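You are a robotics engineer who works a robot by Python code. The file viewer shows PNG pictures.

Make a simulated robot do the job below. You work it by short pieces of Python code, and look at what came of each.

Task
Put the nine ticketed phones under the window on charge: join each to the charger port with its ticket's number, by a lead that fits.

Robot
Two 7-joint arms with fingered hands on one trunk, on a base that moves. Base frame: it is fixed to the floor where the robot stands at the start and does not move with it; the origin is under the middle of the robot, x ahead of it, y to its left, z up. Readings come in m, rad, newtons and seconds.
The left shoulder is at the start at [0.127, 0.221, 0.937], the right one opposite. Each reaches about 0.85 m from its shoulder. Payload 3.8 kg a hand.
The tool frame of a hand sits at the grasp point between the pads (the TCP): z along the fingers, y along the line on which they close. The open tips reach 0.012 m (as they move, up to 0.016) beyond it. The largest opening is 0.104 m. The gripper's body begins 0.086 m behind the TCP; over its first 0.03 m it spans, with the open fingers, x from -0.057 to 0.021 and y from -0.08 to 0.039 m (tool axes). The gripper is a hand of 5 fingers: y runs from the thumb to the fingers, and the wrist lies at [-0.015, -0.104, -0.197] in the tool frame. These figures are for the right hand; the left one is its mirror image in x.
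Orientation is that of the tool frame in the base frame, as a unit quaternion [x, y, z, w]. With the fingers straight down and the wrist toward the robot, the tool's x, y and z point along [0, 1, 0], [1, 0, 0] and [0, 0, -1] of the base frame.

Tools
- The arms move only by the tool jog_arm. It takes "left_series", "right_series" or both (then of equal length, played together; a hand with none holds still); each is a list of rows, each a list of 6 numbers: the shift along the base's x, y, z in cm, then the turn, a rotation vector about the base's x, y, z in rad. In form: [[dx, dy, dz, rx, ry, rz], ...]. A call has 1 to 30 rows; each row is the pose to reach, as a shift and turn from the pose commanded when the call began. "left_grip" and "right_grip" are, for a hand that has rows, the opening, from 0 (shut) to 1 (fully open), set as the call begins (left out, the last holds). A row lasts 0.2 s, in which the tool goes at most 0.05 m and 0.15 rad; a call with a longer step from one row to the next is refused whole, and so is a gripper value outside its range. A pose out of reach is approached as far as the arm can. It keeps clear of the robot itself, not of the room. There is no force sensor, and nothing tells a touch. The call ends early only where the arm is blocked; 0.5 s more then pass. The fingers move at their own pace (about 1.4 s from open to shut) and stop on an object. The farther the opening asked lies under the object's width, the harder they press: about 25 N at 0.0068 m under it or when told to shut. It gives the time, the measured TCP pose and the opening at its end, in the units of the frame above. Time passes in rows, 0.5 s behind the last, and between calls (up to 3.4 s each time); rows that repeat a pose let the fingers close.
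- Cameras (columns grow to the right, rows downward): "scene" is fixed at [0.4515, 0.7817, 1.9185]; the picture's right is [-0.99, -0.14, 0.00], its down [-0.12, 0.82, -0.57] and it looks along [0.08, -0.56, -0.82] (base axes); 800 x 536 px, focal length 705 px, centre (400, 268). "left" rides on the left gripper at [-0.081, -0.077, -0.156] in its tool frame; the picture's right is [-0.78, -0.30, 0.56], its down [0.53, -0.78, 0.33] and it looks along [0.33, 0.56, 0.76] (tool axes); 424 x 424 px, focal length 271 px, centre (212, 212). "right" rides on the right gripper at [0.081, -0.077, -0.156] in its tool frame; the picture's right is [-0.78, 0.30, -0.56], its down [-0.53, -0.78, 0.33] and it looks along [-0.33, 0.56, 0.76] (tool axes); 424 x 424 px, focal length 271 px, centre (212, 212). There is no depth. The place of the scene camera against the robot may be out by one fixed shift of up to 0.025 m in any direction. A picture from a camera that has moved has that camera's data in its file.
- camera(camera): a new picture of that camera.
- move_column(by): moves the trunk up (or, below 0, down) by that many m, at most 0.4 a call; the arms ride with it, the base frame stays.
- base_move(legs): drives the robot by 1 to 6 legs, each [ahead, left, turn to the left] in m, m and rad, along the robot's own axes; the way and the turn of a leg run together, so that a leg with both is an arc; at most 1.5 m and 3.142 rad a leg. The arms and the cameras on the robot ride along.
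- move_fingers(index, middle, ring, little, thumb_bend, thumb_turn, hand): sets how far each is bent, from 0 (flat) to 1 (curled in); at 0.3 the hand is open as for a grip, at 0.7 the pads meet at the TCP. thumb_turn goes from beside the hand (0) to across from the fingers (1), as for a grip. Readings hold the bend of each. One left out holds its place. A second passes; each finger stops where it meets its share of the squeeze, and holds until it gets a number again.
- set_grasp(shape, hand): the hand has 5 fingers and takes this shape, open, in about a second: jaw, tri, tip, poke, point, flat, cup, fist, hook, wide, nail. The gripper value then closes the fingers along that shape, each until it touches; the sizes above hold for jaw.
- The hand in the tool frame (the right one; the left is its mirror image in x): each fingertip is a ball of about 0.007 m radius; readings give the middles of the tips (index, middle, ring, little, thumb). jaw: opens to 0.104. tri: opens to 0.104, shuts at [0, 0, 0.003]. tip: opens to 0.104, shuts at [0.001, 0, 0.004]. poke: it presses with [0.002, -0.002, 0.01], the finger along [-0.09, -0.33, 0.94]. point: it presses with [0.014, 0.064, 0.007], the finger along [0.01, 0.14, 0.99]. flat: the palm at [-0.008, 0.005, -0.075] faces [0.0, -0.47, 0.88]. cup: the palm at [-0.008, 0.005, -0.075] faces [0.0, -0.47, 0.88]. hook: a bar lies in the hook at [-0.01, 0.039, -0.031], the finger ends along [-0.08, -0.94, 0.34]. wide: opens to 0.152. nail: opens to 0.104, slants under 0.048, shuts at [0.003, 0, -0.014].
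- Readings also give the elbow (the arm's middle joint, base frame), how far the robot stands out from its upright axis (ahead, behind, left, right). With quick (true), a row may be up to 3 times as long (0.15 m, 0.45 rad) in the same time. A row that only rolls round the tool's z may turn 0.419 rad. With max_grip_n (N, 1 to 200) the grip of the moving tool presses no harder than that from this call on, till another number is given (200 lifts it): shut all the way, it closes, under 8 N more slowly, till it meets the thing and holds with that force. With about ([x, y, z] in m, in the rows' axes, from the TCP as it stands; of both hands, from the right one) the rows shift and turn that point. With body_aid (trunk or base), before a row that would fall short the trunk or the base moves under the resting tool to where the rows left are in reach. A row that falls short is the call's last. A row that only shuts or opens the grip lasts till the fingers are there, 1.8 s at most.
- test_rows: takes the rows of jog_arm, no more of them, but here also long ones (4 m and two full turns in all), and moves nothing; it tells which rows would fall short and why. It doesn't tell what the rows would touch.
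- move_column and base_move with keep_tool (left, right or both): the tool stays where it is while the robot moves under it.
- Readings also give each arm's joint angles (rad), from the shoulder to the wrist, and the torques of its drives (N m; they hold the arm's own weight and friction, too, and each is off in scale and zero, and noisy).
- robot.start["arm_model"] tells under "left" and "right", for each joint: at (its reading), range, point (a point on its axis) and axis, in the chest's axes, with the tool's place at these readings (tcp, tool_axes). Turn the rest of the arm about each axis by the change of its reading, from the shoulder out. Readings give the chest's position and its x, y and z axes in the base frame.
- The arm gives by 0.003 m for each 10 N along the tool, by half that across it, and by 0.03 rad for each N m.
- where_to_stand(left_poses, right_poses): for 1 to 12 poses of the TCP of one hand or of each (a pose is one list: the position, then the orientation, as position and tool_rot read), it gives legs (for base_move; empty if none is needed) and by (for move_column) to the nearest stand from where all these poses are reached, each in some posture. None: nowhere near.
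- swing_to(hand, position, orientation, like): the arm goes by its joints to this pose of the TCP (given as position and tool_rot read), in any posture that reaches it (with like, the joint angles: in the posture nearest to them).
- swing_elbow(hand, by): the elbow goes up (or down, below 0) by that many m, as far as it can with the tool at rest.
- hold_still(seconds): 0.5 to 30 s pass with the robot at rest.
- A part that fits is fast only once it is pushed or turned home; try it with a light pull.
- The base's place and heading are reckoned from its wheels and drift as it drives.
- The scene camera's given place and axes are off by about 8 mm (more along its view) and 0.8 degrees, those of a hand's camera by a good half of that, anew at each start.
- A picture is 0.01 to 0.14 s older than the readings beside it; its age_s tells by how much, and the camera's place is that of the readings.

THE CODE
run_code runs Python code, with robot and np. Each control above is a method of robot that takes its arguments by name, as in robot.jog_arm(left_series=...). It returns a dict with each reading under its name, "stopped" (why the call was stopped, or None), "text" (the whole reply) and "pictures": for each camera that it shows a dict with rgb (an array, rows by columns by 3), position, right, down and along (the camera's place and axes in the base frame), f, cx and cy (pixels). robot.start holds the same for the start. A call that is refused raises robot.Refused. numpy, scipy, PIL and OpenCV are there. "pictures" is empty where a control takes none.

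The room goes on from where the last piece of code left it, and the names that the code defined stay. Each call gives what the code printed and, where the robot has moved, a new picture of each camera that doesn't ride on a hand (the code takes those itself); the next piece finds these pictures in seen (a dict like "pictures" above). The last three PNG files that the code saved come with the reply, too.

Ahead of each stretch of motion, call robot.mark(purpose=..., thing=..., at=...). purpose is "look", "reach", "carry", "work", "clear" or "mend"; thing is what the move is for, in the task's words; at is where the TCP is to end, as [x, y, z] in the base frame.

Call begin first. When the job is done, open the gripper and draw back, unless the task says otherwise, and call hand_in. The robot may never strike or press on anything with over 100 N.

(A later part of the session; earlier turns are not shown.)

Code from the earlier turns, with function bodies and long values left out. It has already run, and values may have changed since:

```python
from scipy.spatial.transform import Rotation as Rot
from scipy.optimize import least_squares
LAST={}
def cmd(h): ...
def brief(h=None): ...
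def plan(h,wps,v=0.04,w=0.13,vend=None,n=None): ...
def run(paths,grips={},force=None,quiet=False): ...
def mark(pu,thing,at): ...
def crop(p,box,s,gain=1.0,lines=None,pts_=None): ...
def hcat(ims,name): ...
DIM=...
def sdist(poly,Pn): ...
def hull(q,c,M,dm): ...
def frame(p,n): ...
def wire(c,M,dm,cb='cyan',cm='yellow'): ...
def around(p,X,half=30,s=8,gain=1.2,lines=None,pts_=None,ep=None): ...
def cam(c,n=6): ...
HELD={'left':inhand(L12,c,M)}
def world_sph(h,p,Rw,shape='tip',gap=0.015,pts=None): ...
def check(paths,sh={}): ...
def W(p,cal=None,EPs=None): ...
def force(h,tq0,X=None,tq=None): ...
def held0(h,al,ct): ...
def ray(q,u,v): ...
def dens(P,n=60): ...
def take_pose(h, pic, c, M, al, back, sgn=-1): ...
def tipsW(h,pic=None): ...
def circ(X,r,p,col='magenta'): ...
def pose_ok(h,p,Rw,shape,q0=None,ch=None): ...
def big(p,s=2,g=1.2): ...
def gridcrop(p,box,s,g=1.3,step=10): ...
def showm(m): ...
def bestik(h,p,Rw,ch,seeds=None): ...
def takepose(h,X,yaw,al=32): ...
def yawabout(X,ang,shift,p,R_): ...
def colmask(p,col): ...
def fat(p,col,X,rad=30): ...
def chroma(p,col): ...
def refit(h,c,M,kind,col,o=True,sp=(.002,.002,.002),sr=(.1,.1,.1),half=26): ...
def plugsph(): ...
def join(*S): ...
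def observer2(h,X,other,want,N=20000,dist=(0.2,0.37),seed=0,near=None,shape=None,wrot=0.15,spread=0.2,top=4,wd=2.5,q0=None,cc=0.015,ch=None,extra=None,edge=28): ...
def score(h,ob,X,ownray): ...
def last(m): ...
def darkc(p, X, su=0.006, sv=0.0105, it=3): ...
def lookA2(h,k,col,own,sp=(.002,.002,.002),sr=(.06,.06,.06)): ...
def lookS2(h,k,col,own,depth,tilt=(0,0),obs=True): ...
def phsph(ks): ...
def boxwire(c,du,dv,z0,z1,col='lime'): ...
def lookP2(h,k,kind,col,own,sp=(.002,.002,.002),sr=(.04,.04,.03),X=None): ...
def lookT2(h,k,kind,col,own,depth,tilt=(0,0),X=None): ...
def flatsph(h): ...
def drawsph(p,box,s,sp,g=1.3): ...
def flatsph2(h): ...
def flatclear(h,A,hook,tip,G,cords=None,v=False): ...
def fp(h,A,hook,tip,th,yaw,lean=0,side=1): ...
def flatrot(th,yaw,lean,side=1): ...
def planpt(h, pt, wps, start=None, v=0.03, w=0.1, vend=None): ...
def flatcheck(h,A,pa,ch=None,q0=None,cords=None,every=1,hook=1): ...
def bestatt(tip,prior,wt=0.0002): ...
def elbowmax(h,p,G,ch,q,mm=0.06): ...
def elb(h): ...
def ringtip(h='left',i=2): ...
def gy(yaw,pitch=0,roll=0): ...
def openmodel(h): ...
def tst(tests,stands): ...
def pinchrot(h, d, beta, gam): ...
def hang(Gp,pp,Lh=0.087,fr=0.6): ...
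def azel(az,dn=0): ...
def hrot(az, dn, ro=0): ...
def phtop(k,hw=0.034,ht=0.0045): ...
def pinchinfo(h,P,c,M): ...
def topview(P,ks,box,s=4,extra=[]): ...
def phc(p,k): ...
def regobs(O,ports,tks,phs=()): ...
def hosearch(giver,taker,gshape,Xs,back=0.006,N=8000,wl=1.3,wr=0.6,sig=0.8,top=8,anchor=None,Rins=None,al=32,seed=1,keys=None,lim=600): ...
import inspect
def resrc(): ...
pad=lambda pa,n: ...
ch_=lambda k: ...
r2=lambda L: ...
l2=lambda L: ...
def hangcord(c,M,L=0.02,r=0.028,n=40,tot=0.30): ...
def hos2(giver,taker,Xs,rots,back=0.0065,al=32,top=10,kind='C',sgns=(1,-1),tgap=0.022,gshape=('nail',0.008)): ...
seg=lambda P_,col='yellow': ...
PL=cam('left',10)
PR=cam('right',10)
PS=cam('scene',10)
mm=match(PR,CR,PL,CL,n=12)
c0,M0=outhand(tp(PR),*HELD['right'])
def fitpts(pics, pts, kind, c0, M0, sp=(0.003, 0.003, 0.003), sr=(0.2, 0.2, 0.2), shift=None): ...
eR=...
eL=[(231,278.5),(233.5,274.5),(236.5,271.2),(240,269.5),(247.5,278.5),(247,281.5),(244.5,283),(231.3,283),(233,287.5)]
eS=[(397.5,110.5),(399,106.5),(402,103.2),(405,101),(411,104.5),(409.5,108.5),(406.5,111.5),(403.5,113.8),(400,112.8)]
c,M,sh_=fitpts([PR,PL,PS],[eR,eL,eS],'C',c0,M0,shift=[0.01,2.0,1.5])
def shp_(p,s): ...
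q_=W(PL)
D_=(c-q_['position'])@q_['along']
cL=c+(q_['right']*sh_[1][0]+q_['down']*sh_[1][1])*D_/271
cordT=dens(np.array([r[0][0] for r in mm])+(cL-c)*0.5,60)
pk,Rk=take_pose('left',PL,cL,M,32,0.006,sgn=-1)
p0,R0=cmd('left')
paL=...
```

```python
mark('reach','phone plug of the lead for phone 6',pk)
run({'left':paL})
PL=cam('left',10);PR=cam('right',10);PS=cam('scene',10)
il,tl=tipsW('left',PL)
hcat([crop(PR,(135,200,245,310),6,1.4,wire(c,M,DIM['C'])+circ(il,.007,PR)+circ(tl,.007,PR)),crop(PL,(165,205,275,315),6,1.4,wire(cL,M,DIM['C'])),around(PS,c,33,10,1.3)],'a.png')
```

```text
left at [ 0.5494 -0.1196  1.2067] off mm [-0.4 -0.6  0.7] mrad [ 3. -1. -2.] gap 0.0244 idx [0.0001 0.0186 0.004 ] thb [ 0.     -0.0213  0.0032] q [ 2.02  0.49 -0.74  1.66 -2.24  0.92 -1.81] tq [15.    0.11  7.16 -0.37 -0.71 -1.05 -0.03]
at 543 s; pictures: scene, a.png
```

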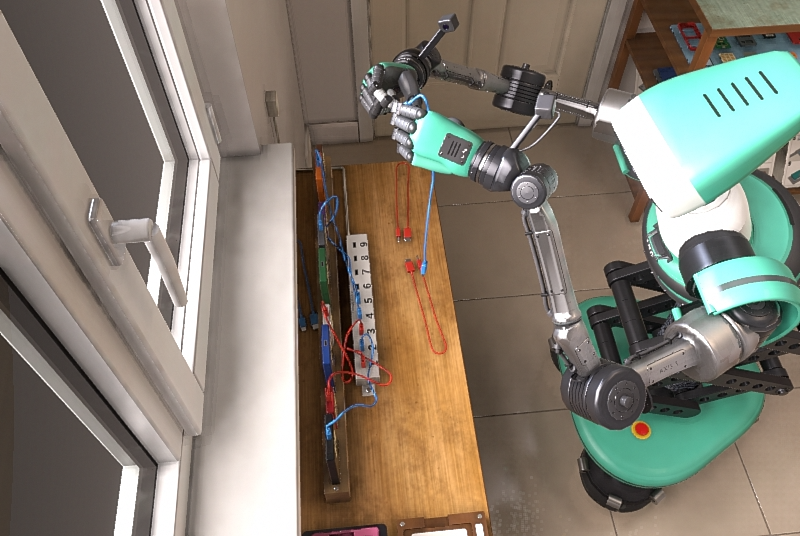

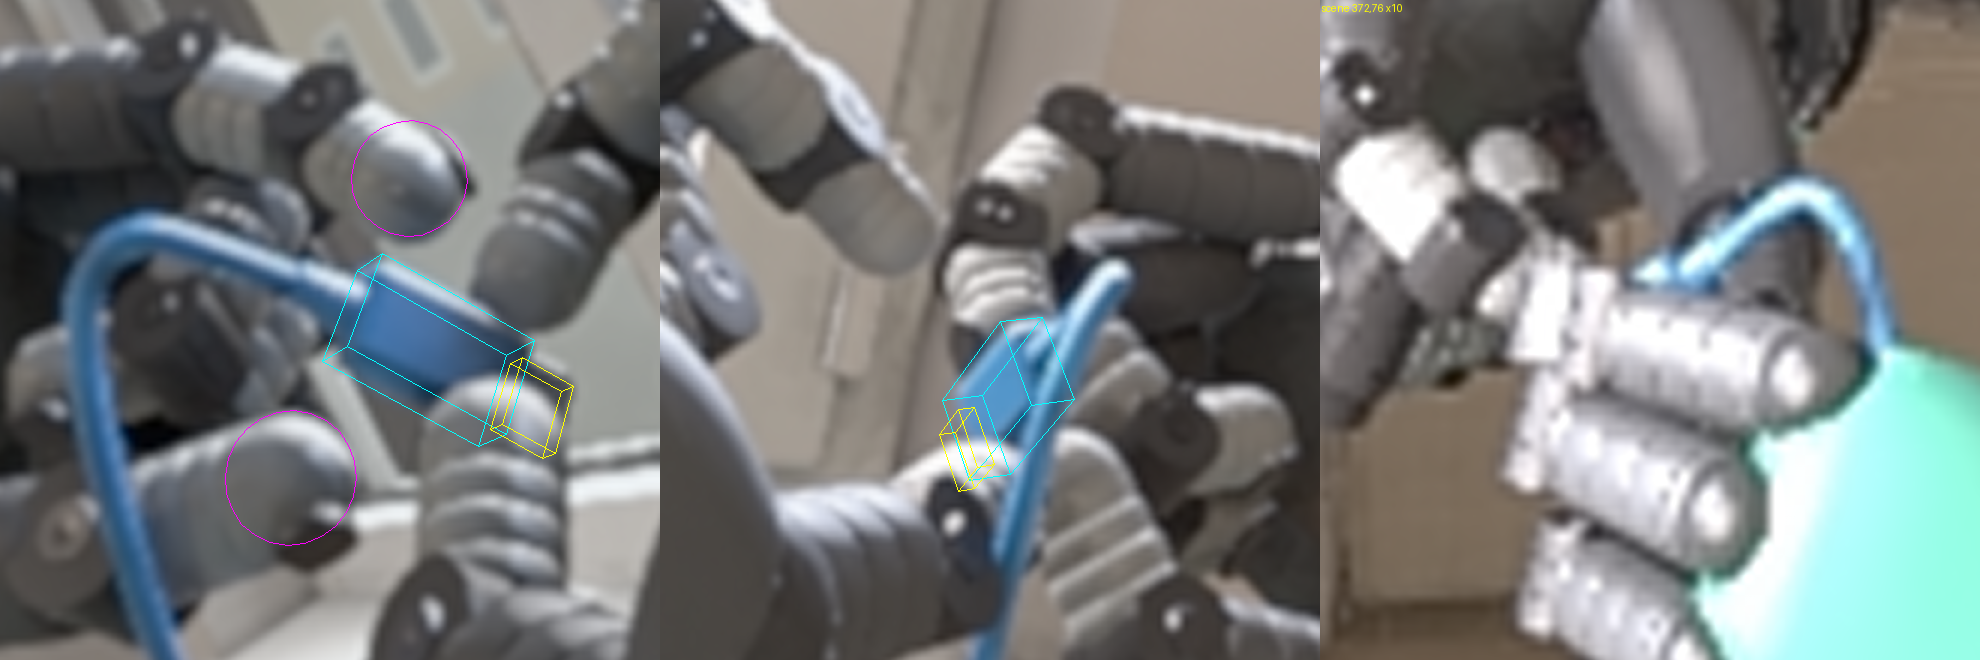

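```python
cL2=c+(cL-c)*0.6
pk,Rk=take_pose('left',PL,cL2,M,32,0.006,sgn=-1)
run({'left':plan('left',[(pk,Rk)],v=0.005)})
PL=cam('left',10);PR=cam('right',10);PS=cam('scene',10)
il,tl=tipsW('left',PL)
hcat([gridcrop(PR,(160,210,245,295),9),gridcrop(PL,(175,220,260,305),9)],'b.png')
hcat([crop(PR,(160,210,245,295),9,1.4,wire(c,M,DIM['C'])+circ(il,.007,PR)+circ(tl,.007,PR)),crop(PL,(175,220,260,305),9,1.4,wire(cL2,M,DIM['C'])+circ(il,.007,PL)+circ(tl,.007,PL))],'a.png')
pinchinfo('left',PL,cL2,frame(M[:,0],-M[:,2]))
```

```text
left at [ 0.547  -0.1332  1.2063] off mm [ 0.9 -1.4  1.6] mrad [-4.  3. -2.] gap 0.0245 idx [0.0001 0.0186 0.004 ] thb [ 0.     -0.0213  0.0032] q [ 2.03  0.46 -0.76  1.66 -2.27  0.94 -1.77] tq [14.56 -0.69  6.67  0.45 -0.54 -0.97  0.  ]
c [ 0.5513 -0.1359  1.1992] axis [ 0.5802 -0.0086 -0.8144] in hand [ 0.0057 -0.0009  0.0064] alpha 31.7 pinch (along,width,thick) [-6.3  0.4 -0.5] y [ 0.006 -1.     0.002]
at 546 s; pictures: scene, b.png, a.png
```

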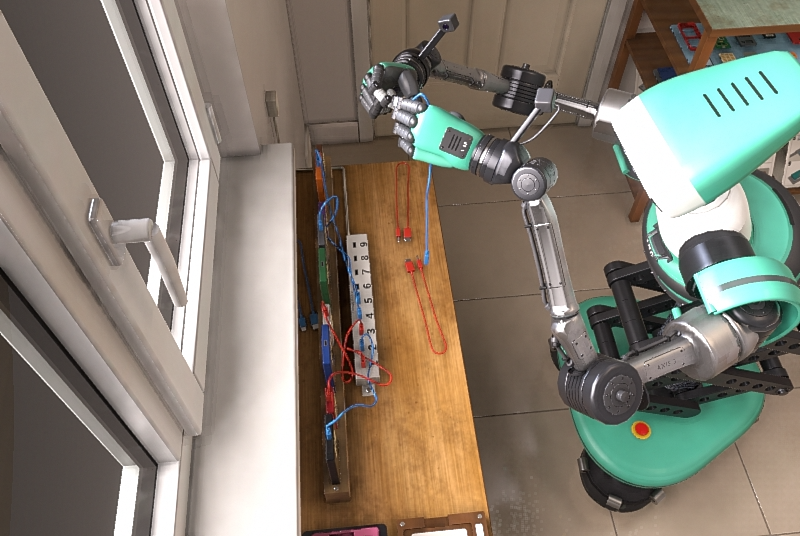

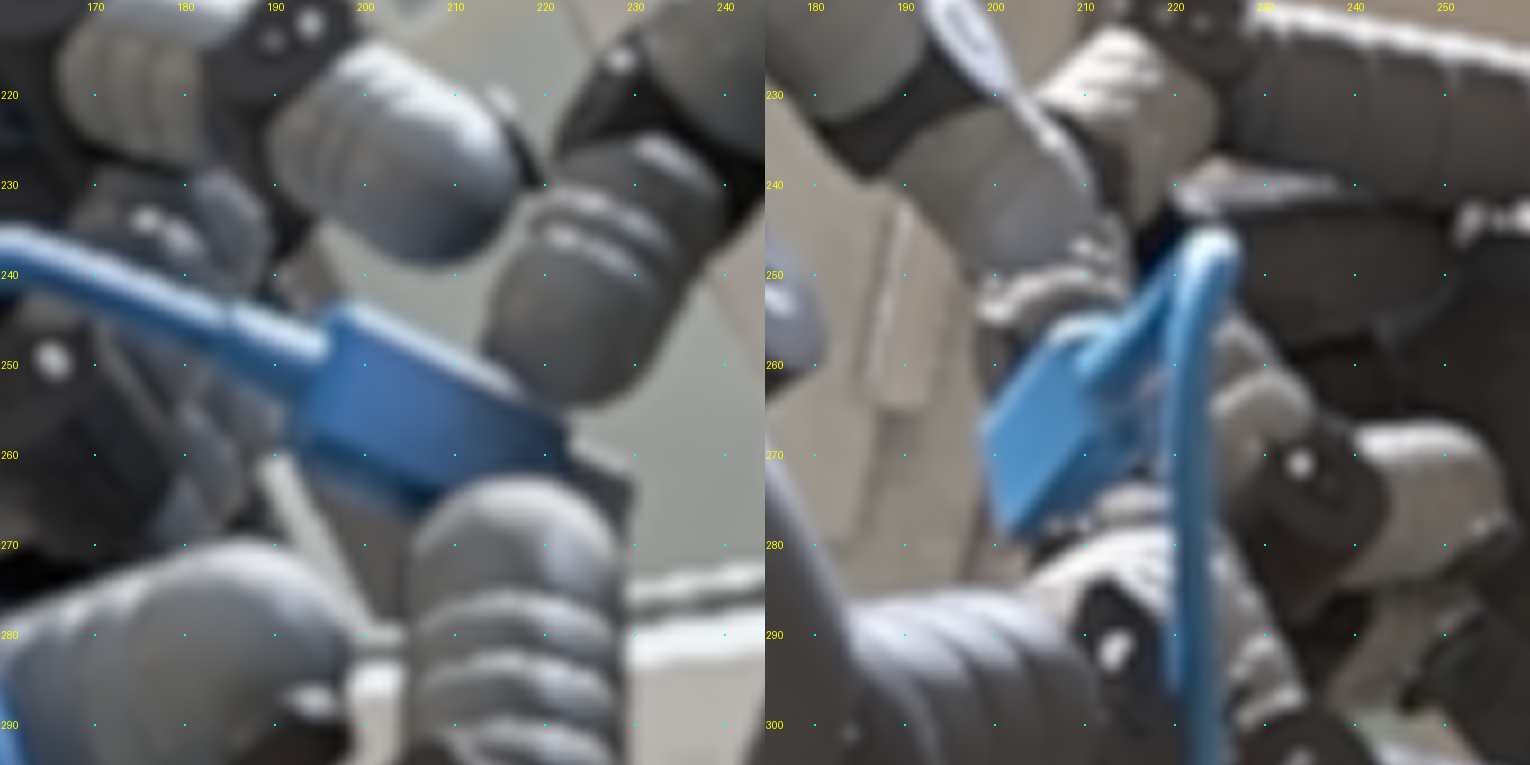

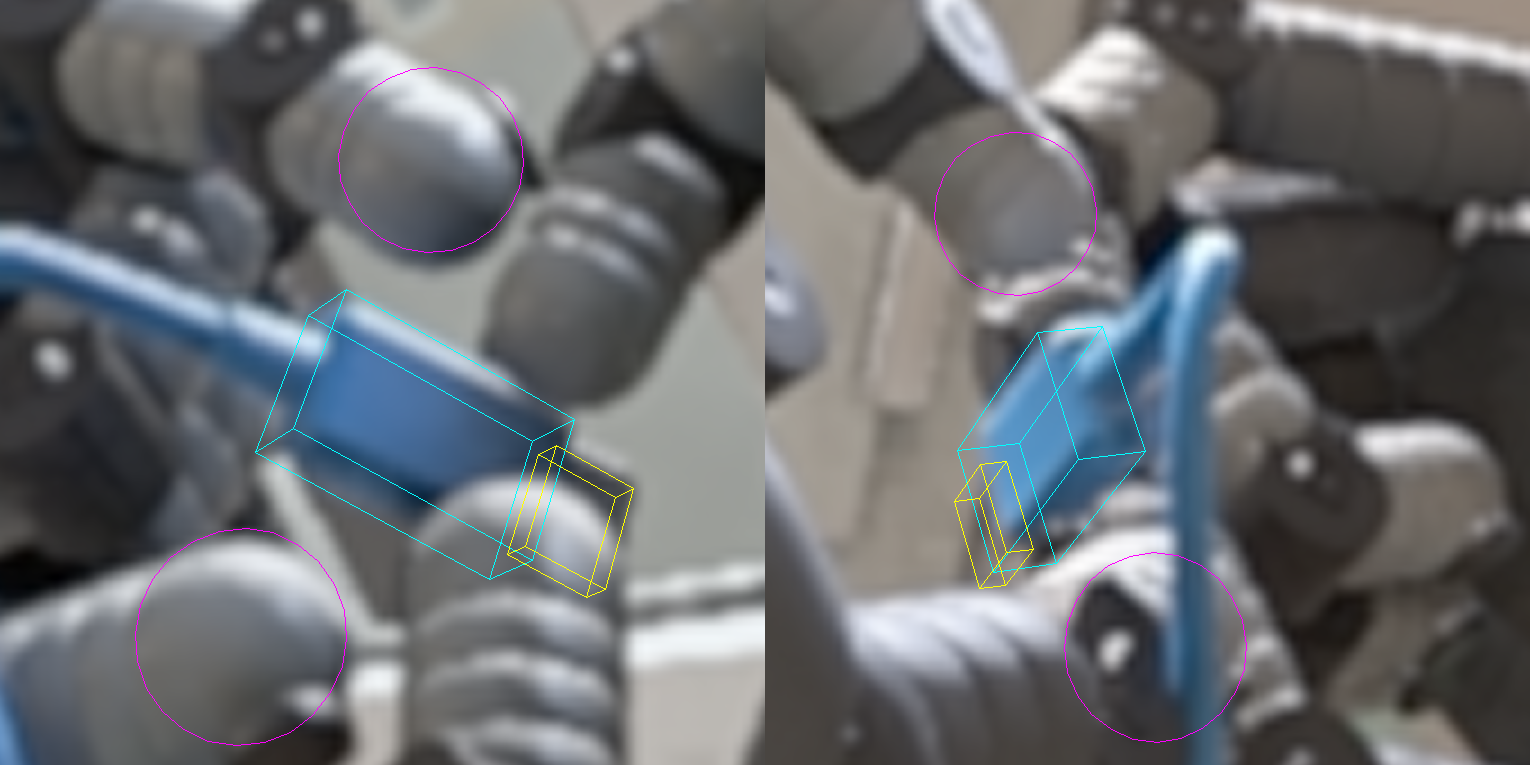

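```python
eR=[(197,243.2),(201,244.6),(206,247),(211,249.4),(216,252),(222.3,256.5),(222.5,260),(194.5,245),(190.3,256),(191,260),(194,262.6),(198,264.8),(203,267.2)]
eL=[(198.5,267),(200.5,263.5),(203.5,259.5),(207,255.5),(211,254.3),(199.3,272),(200.7,277),(203,278.8),(208,277),(213,273.3),(217,269)]
c1,M1,sh_=fitpts([PL,shp_(PR,(0,0.8))],[eL,eR],'C',cL2,M,sr=(.1,.1,.1),shift=[0.01,1.0]);M1b=frame(M1[:,0],-M1[:,2]);pinchinfo('left',PL,c1,M1b)
hcat([crop(shp_(PR,sh_[1]+(0,0.8)),(160,210,245,295),9,1.4,wire(c1,M1,DIM['C'])),crop(PL,(175,220,260,305),9,1.4,wire(c1,M1,DIM['C']))],'a.png')
```

```text
rms 0.95 shifts [ 0.  -0.   0.1  3.9]
c [ 0.5523 -0.1372  1.2009] axis [ 0.6321  0.0124 -0.7748] in hand [0.0042 0.0006 0.0073] alpha 31.0 pinch (along,width,thick) [-5.6  1.6  1. ] y [ 0.073 -0.996  0.053]
at 546 s; pictures: a.png
```

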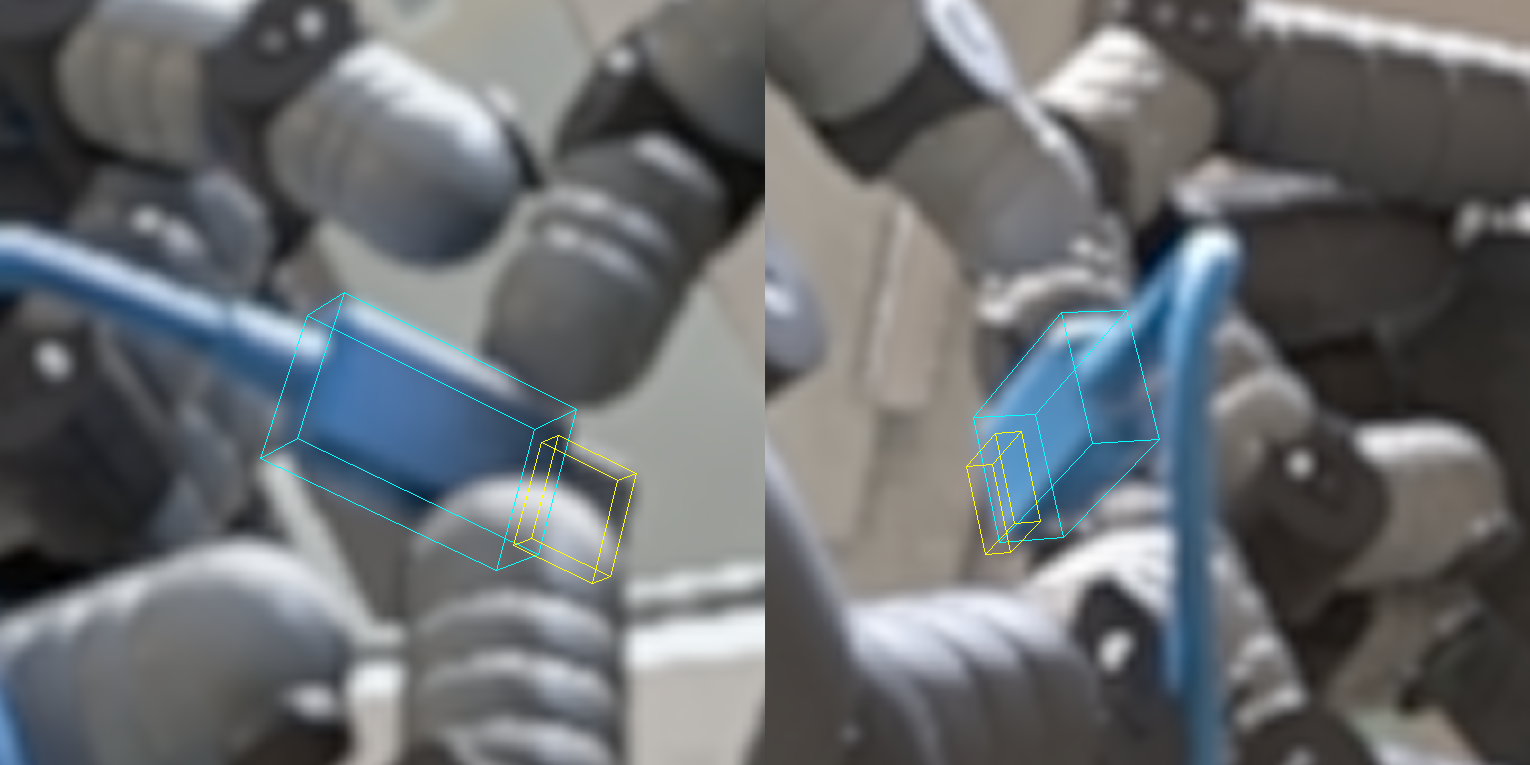

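```python
t,Rt=cmd('left')
run({'left':[(t+Rt.apply([0,0.0008,0]),Rt)]*5},{'left':0},force=7)
PL=cam('left',10);PR=cam('right',10);PS=cam('scene',10)
il,tl=tipsW('left',PL)
hcat([crop(PR,(160,210,245,295),9,1.4,wire(c,M,DIM['C'])+circ(il,.007,PR)+circ(tl,.007,PR)),crop(PL,(175,220,260,305),9,1.4,wire(c1,M1,DIM['C']))],'a.png');brief('right')
```

```text
left at [ 0.5468 -0.1312  1.2072] off mm [-0.   0.5  2.1] mrad [-2. -0. -0.] gap 0.0026 idx [-0.0006  0.0094  0.0046] thb [-0.0002 -0.0131  0.003 ] q [ 2.03  0.46 -0.76  1.66 -2.27  0.94 -1.77] tq [13.02 -1.2   5.27 -0.07 -0.12 -0.63 -0.11]
right at [ 0.5569 -0.1292  1.193 ] off mm [ 1.6 -0.4 -0.8] mrad [ 1. -4. -4.] gap 0.0062 idx [ 0.0039  0.0094 -0.0144] thb [ 0.0022 -0.0126 -0.0143] q [ 1.9   0.59 -0.81  1.36 -0.73  0.55 -2.95] tq [16.49 -2.55  7.48  4.43  0.72 -0.63  0.02]
at 549 s; pictures: scene, a.png
```

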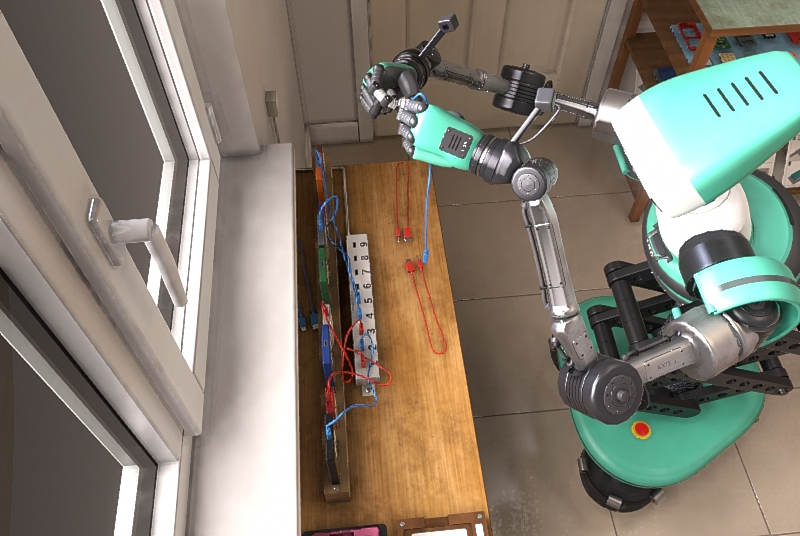

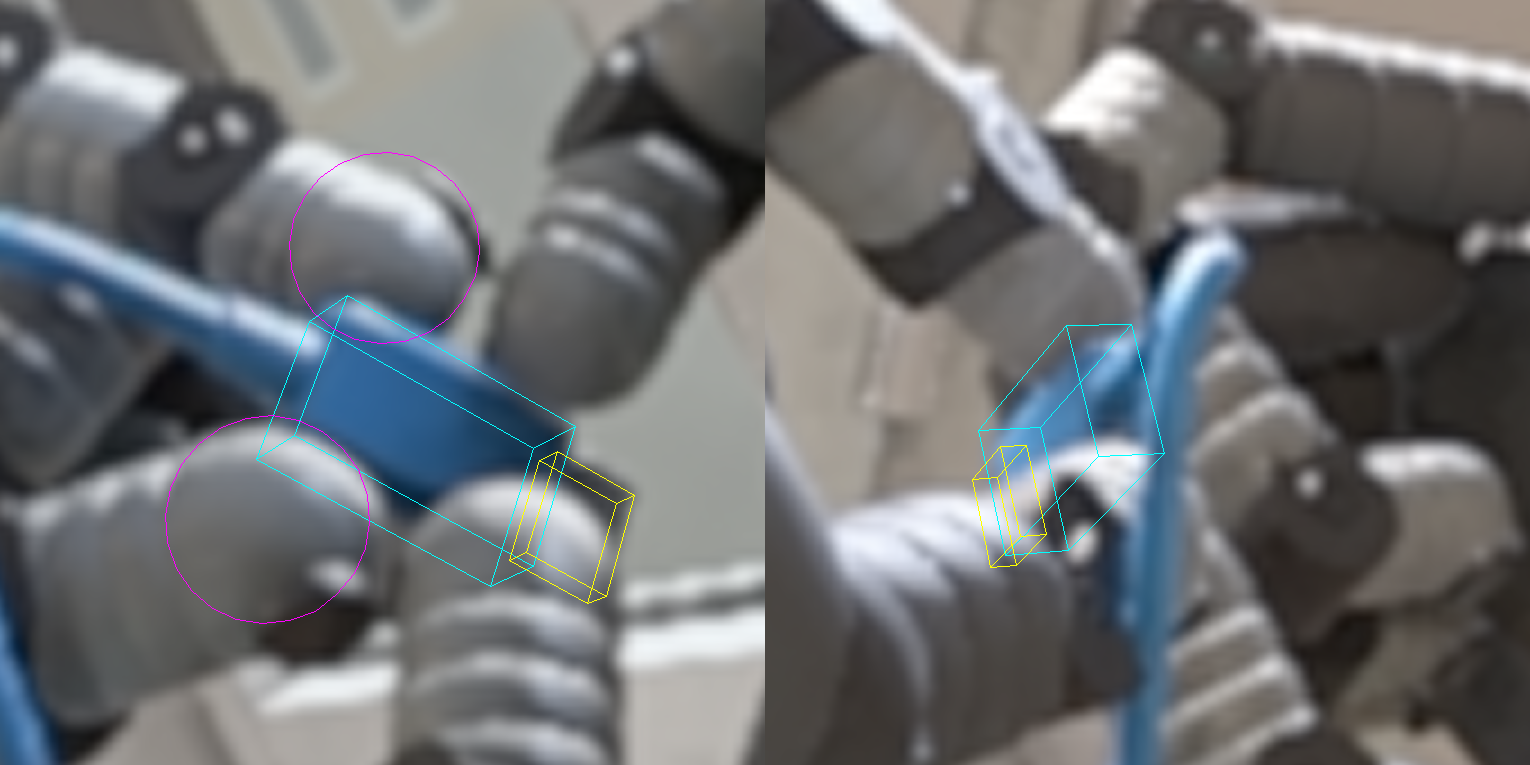

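```python
pinchinfo('left',PL,c1,M1b);pinchinfo('left',PL,cL2,frame(M[:,0],-M[:,2]))
for nm,p_ in zip('it',(il,tl)): print(nm,np.round(1e3*M1b.T@(p_-c1),1))
print(LAST['left_finger_gap'],{k:LAST[k] for k in LAST if k.startswith('left_') and 'bend' in k or k=='left_opening'})
hcat([gridcrop(PR,(165,215,235,285),12,1.6),gridcrop(PL,(180,230,250,300),12,1.6)],'a.png')
```

```text
c [ 0.5523 -0.1372  1.2009] axis [ 0.6321  0.0124 -0.7748] in hand [ 0.0046 -0.0002  0.0084] alpha 31.0 pinch (along,width,thick) [-6.8  1.2  1.3] y [ 0.07  -0.996  0.054]
c [ 0.5513 -0.1359  1.1992] axis [ 0.5802 -0.0086 -0.8144] in hand [ 0.0062 -0.0017  0.0075] alpha 31.7 pinch (along,width,thick) [-7.5  0.1 -0.3] y [ 0.002 -1.     0.003]
i [ -5.8 -10.    1.1]
t [-7.8 12.5  1.5]
0.0026 {'left_bend': [0.65, 1.0, 1.0, 1.0, 0.67, 1.0]}
at 549 s; pictures: a.png
```

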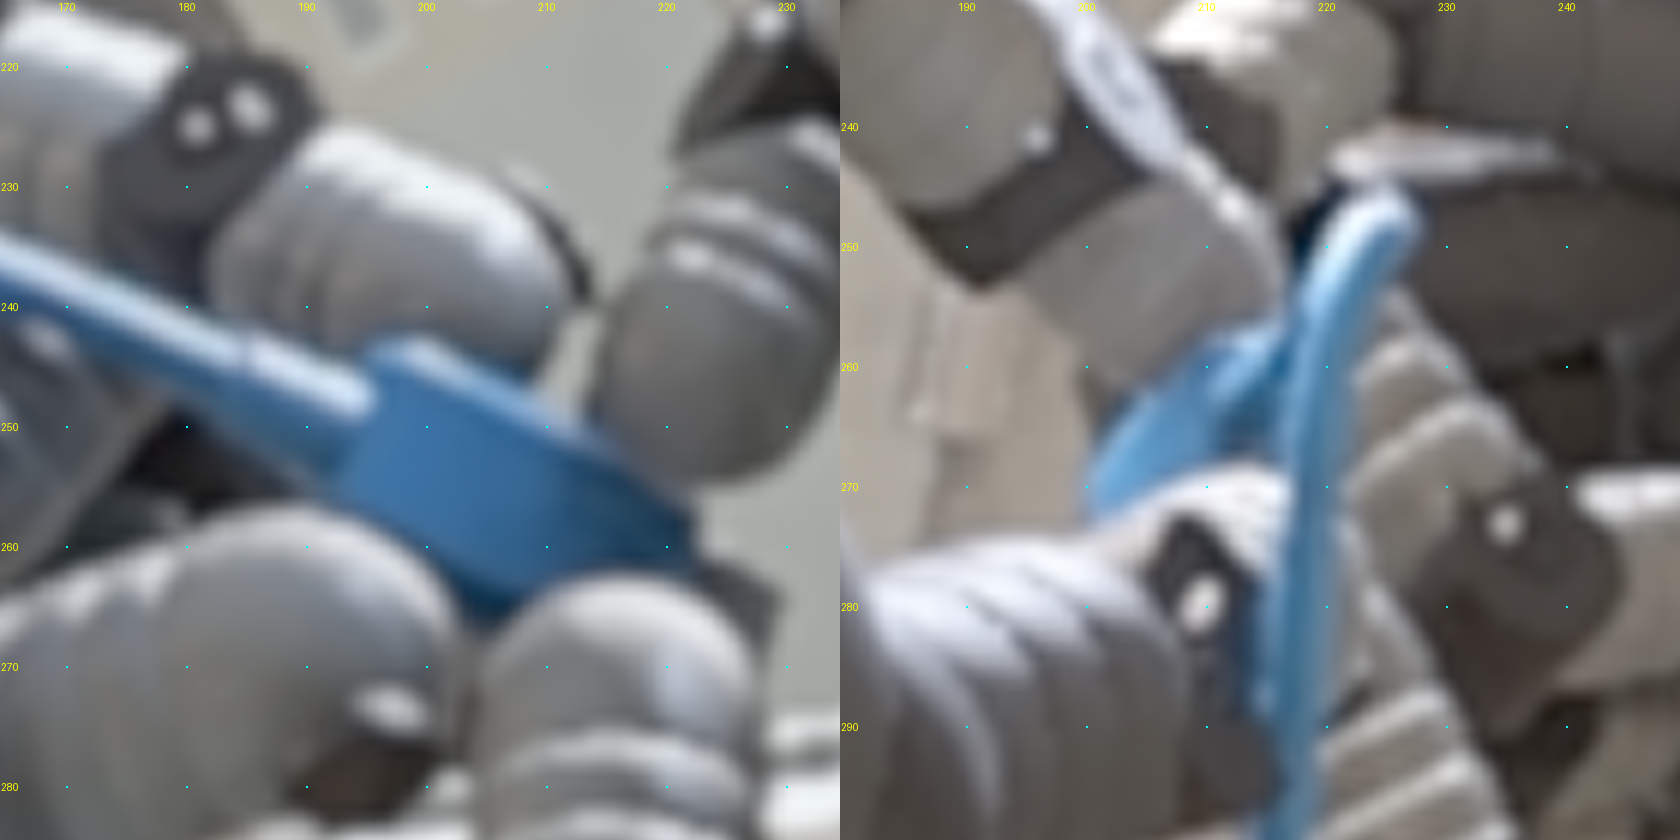

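```python
r=robot.camera(camera='left');print({k:r[k] for k in r if k not in('text','pictures') and ('left' in k) and 'joint' not in k});print(r['text'][:900])
print({k:r[k] for k in r if ('right' in k) and ('gap' in k or 'bend' in k or 'tips' in k)})
```

```text
{}
taken
{}
at 549 s; pictures: none, as the robot has not moved
```

```python
FL,rl=force('left',np.array([14.56,-0.69,6.67,0.45,-0.54,-0.97,0]));FR,rr=force('right',np.array([15.54,-0.48,6.81,3.41,0.54,-0.67,0]))
print(FL,rl,'on plug axes',np.round(M1b.T@FL,1));print(FR,rr,np.round(M1b.T@FR,1));print(M1b)
```

```text
[-1.3  1.6  2.2] [-0.04  0.03  0.14 -0.32  0.23 -0.06 -0.03] on plug axes [-2.5 -0.5  1.6]
[ 0.4 -3.  -2.3] [-0.36 -0.46  0.36 -0.13 -0.05  0.06 -0.03] [ 2.   1.4 -2.9]
[[ 0.6321 -0.7709 -0.0781]
 [ 0.0124 -0.0908  0.9958]
 [-0.7748 -0.6304 -0.0479]]
at 549 s; pictures: none, as the robot has not moved
```

```python
t,Rt=cmd('left')
run({'left':[(t-M[:,0]*0.0015,Rt),(t-M[:,0]*0.003,Rt)]})
FL,rl=force('left',np.array([14.56,-0.69,6.67,0.45,-0.54,-0.97,0]));FR,rr=force('right',np.array([15.54,-0.48,6.81,3.41,0.54,-0.67,0]))
print(np.round(M1b.T@FL,1),np.round(M1b.T@FR,1));brief('right')
PL=cam('left',10);PR=cam('right',10);il,tl=tipsW('left',PL)
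hcat([crop(PR,(165,215,235,285),12,1.6,circ(il,.007,PR)+circ(tl,.007,PR)),gridcrop(PL,(180,230,250,300),12,1.6)],'a.png')
```

```text
left at [ 0.546  -0.1304  1.2084] off mm [1.  1.3 0.8] mrad [-2. -0. -4.] gap 0.0026 idx [-0.0006  0.0094  0.0046] thb [-0.0002 -0.0131  0.003 ] q [ 2.03  0.46 -0.76  1.66 -2.27  0.94 -1.77] tq [14.65 -1.68  6.05  0.72 -0.05 -0.85  0.04]
[-0.3 -1.3  1.2] [ 0.5  1.6 -3. ]
right at [ 0.5565 -0.1291  1.1936] off mm [ 1.2 -0.3 -0.2] mrad [-0. -3. -3.] gap 0.0062 idx [ 0.0039  0.0094 -0.0144] thb [ 0.0022 -0.0126 -0.0143] q [ 1.9   0.59 -0.81  1.36 -0.73  0.55 -2.95] tq [16.08 -2.29  6.66  3.85  0.51 -0.59 -0.01]
at 550 s; pictures: scene, a.png
```

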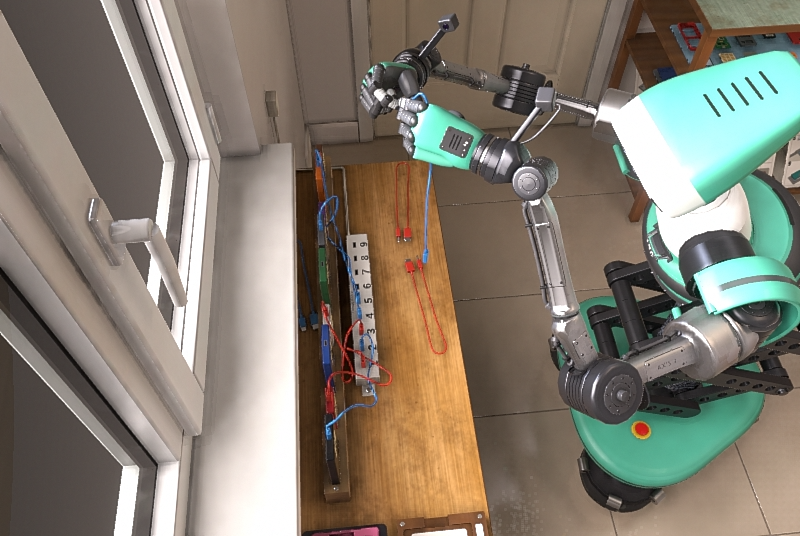

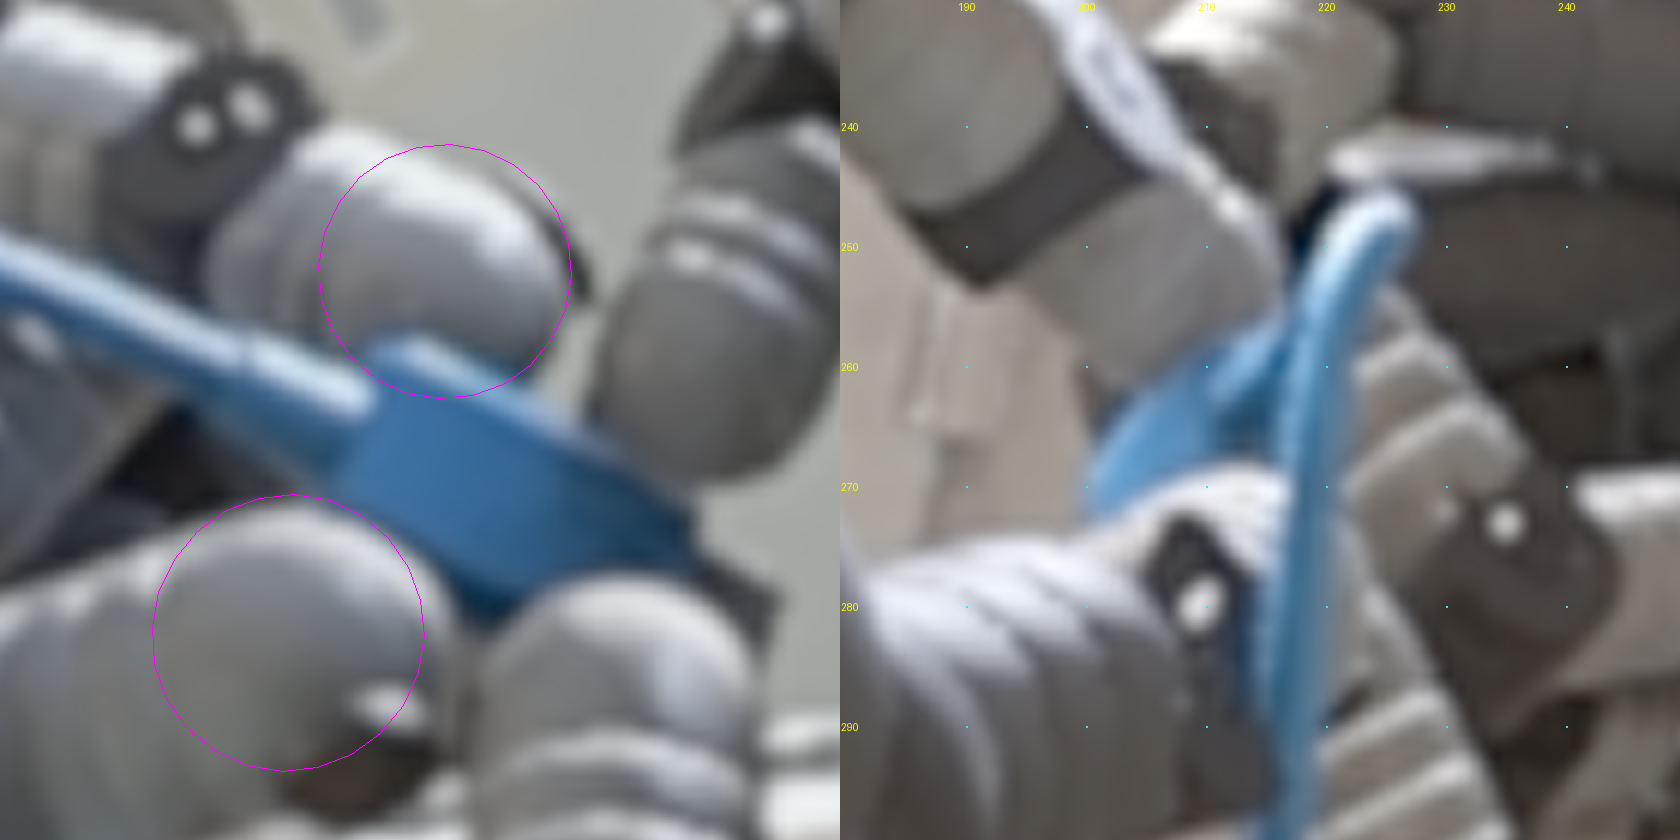

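```python
t,Rt=cmd('left');d_=M1b[:,2]*0.003-M[:,0]*0.001
run({'left':[(t+d_/2,Rt),(t+d_,Rt)]})
FL,rl=force('left',np.array([14.56,-0.69,6.67,0.45,-0.54,-0.97,0]));FR,rr=force('right',np.array([15.54,-0.48,6.81,3.41,0.54,-0.67,0]))
print(np.round(M1b.T@FL,1),np.round(M1b.T@FR,1));brief('right')
PL=cam('left',10);PR=cam('right',10);il,tl=tipsW('left',PL)
hcat([crop(PR,(165,215,235,285),12,1.6,circ(il,.007,PR)+circ(tl,.007,PR)),gridcrop(PL,(180,230,250,300),12,1.6)],'a.png')
```

```text
left at [ 0.5446 -0.1301  1.2074] off mm [ 0.3 -1.4 -0.8] mrad [-2.  2. -1.] gap 0.0027 idx [-0.0006  0.0094  0.0046] thb [-0.0002 -0.0131  0.003 ] q [ 2.03  0.47 -0.75  1.67 -2.26  0.94 -1.77] tq [14.3   0.59  7.35  0.1  -0.4  -1.02 -0.11]
[ 0.5 -1.  -2.6] [-1.1  2.4 -0.3]
right at [ 0.5565 -0.1276  1.1932] off mm [ 1.2  1.3 -0.6] mrad [-0. -3. -3.] gap 0.006 idx [ 0.0039  0.0094 -0.0144] thb [ 0.0028 -0.013  -0.0152] q [ 1.9   0.59 -0.81  1.36 -0.73  0.54 -2.95] tq [15.42 -1.    6.83  1.92  0.4  -0.84  0.  ]
at 551 s; pictures: scene, a.png
```

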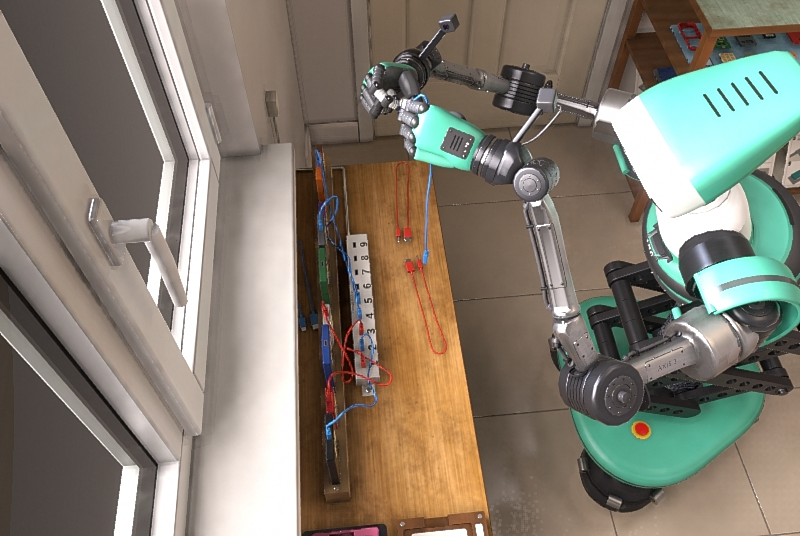

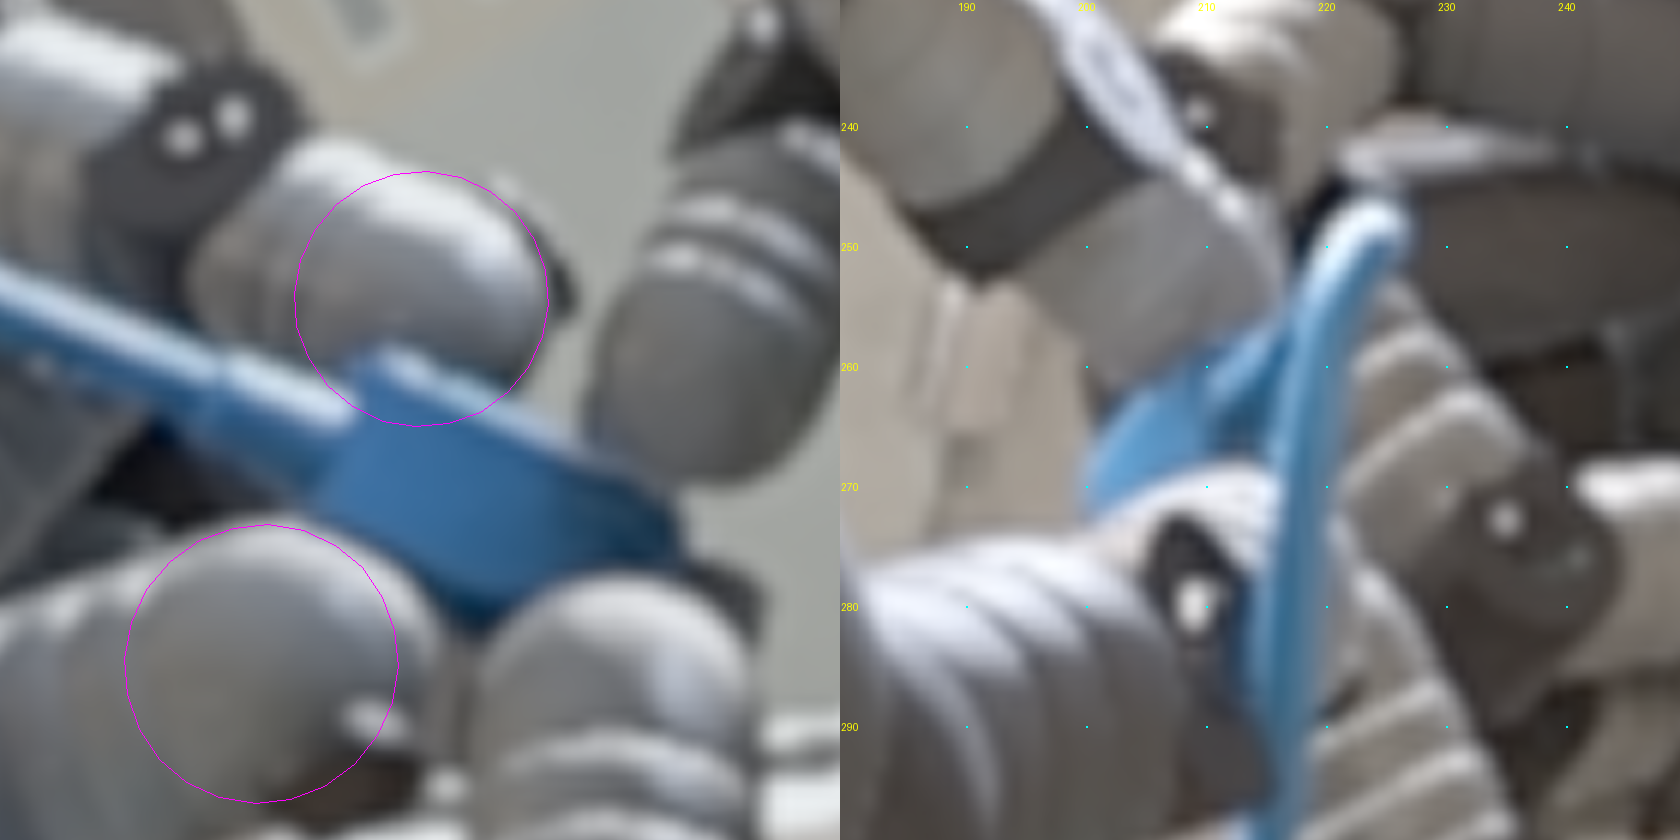

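```python
PS=cam('scene',10);o,d=ray(W(PS),426,257)
for v_ in(-0.08,-0.11,-0.14,-0.17): print(np.round(o+d*(v_-o[1])/d[1],3))
hcat([big(PL,2,1.4),big(PR,2,1.4)],'a.png');hcat([gridcrop(PS,(405,235,445,280),14)],'b.png')
```

```text
[ 0.518 -0.08   0.895]
[ 0.513 -0.11   0.854]
[ 0.509 -0.14   0.812]
[ 0.504 -0.17   0.771]
at 551 s; pictures: a.png, b.png
```

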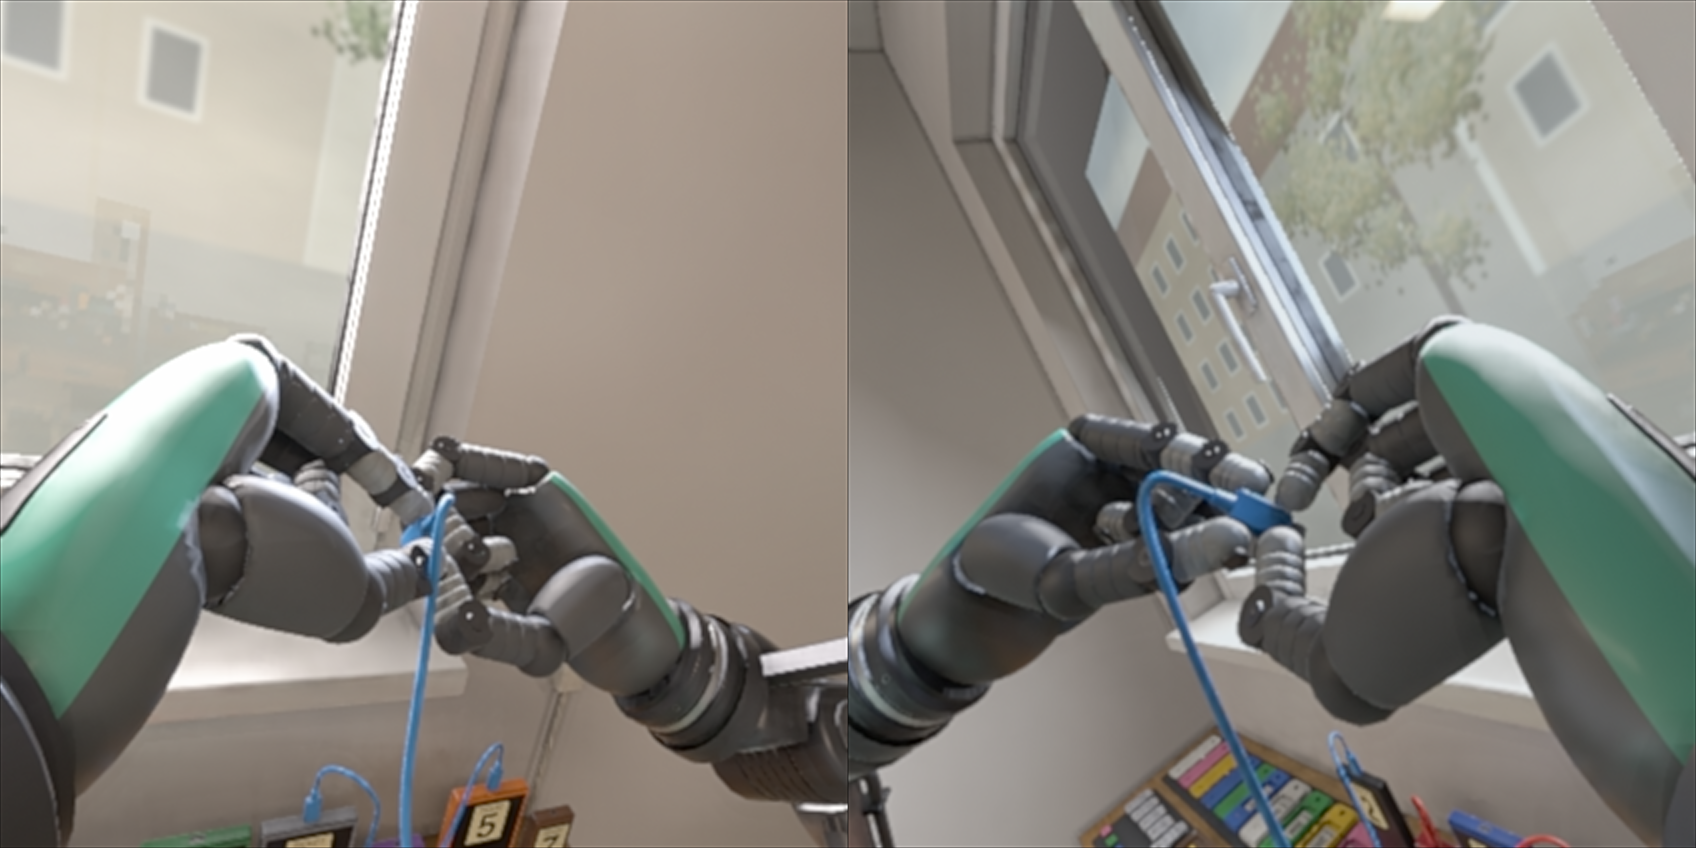

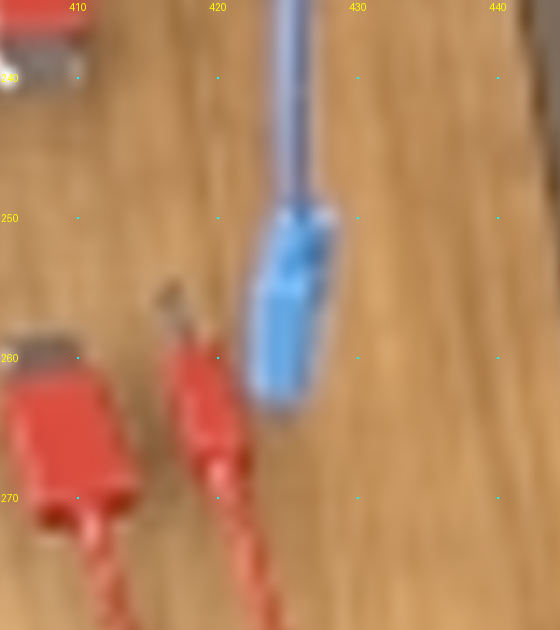

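```python
HELD['left']=held0('left',31,(0.0048,-0.0018,0.0078))
p0,R0=cmd('left');XA=np.array([0.512,-0.115,0.845])
for psi in(40,50,60,75):
  for dX in[(0.03,0,0),(0.05,-0.04,0),(0.06,-0.08,0)]:
    dR=Rot.from_euler('z',psi,degrees=True);pl=p0+dX;Xa=pl+dR.apply(XA-p0)
    ql,el,ml,_=pose_ok('left',pl,dR*R0,('tip',0.008));pr,G=takepose('right',Xa,psi-19.5);o=[]
    for b in(0,0.06):
        q,e,mg,sp=pose_ok('right',pr-G.apply([0,0,b]),G,('tip',0.03),q0=[2.3,0.3,-1.8,1.3,-1.5,1.6,0.2]);o.append('e%.3f m%.2f j6 %.2f'%(e,mg,q[5]))
    print(psi,dX,np.round(Xa,3),'L e%.3f m%.2f'%(el,ml),np.round(ql,1),*o)
```

```text
40 (0.03, 0, 0) [ 0.541 -0.139  0.845] L e0.000 m0.26 [ 2.6  0.3 -1.4  1.6 -2.6  1.4 -1. ] e0.000 m0.37 j6 1.63 e0.000 m0.28 j6 1.73
40 (0.05, -0.04, 0) [ 0.561 -0.179  0.845] L e0.000 m0.28 [ 2.6  0.2 -1.5  1.4 -2.6  1.4 -1. ] e0.000 m0.42 j6 1.59 e0.000 m0.31 j6 1.69
40 (0.06, -0.08, 0) [ 0.571 -0.219  0.845] L e0.000 m0.30 [ 2.6  0.  -1.5  1.2 -2.6  1.3 -1. ] e0.000 m0.36 j6 1.55 e0.000 m0.28 j6 1.65
50 (0.03, 0, 0) [ 0.543 -0.145  0.845] L e0.000 m0.29 [ 2.7  0.2 -1.5  1.5 -2.6  1.6 -1. ] e0.000 m0.37 j6 1.51 e0.000 m0.23 j6 1.60
50 (0.05, -0.04, 0) [ 0.563 -0.185  0.845] L e0.000 m0.29 [ 2.7  0.1 -1.6  1.3 -2.5  1.5 -1. ] e0.000 m0.30 j6 1.44 e0.000 m0.24 j6 1.53
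50 (0.06, -0.08, 0) [ 0.573 -0.225  0.845] L e0.000 m0.28 [ 2.7 -0.1 -1.6  1.  -2.5  1.4 -1. ] e0.000 m0.25 j6 1.38 e0.000 m0.23 j6 1.45
60 (0.03, 0, 0) [ 0.546 -0.15   0.845] L e0.000 m0.23 [ 2.7  0.1 -1.6  1.3 -2.5  1.7 -0.9] e0.000 m0.26 j6 1.34 e0.000 m0.20 j6 1.40
60 (0.05, -0.04, 0) [ 0.566 -0.19   0.845] L e0.000 m0.24 [ 2.7 -0.1 -1.7  1.1 -2.5  1.6 -0.9] e0.000 m0.23 j6 1.24 e0.000 m0.23 j6 1.29
60 (0.06, -0.08, 0) [ 0.576 -0.23   0.845] L e0.000 m0.11 [ 2.7 -0.3 -1.7  0.8 -2.5  1.5 -1. ] e0.000 m0.22 j6 1.16 e0.000 m0.24 j6 1.19
75 (0.03, 0, 0) [ 0.553 -0.156  0.845] L e0.000 m0.19 [ 2.8 -0.2 -1.8  1.  -2.4  1.8 -0.9] e0.000 m0.25 j6 1.00 e0.000 m0.26 j6 1.00
75 (0.05, -0.04, 0) [ 0.573 -0.196  0.845] L e0.010 m0.00 [ 2.7 -0.4 -1.8  0.6 -2.5  1.7 -1. ] e0.000 m0.30 j6 0.89 e0.000 m0.32 j6 0.88
75 (0.06, -0.08, 0) [ 0.583 -0.236  0.845] L e0.236 m0.00 [ 2.6 -0.4 -1.9  0.  -2.4  1.4 -1.3] e0.000 m0.36 j6 0.80 e0.000 m0.37 j6 0.79
at 551 s; pictures: none, as the robot has not moved
```

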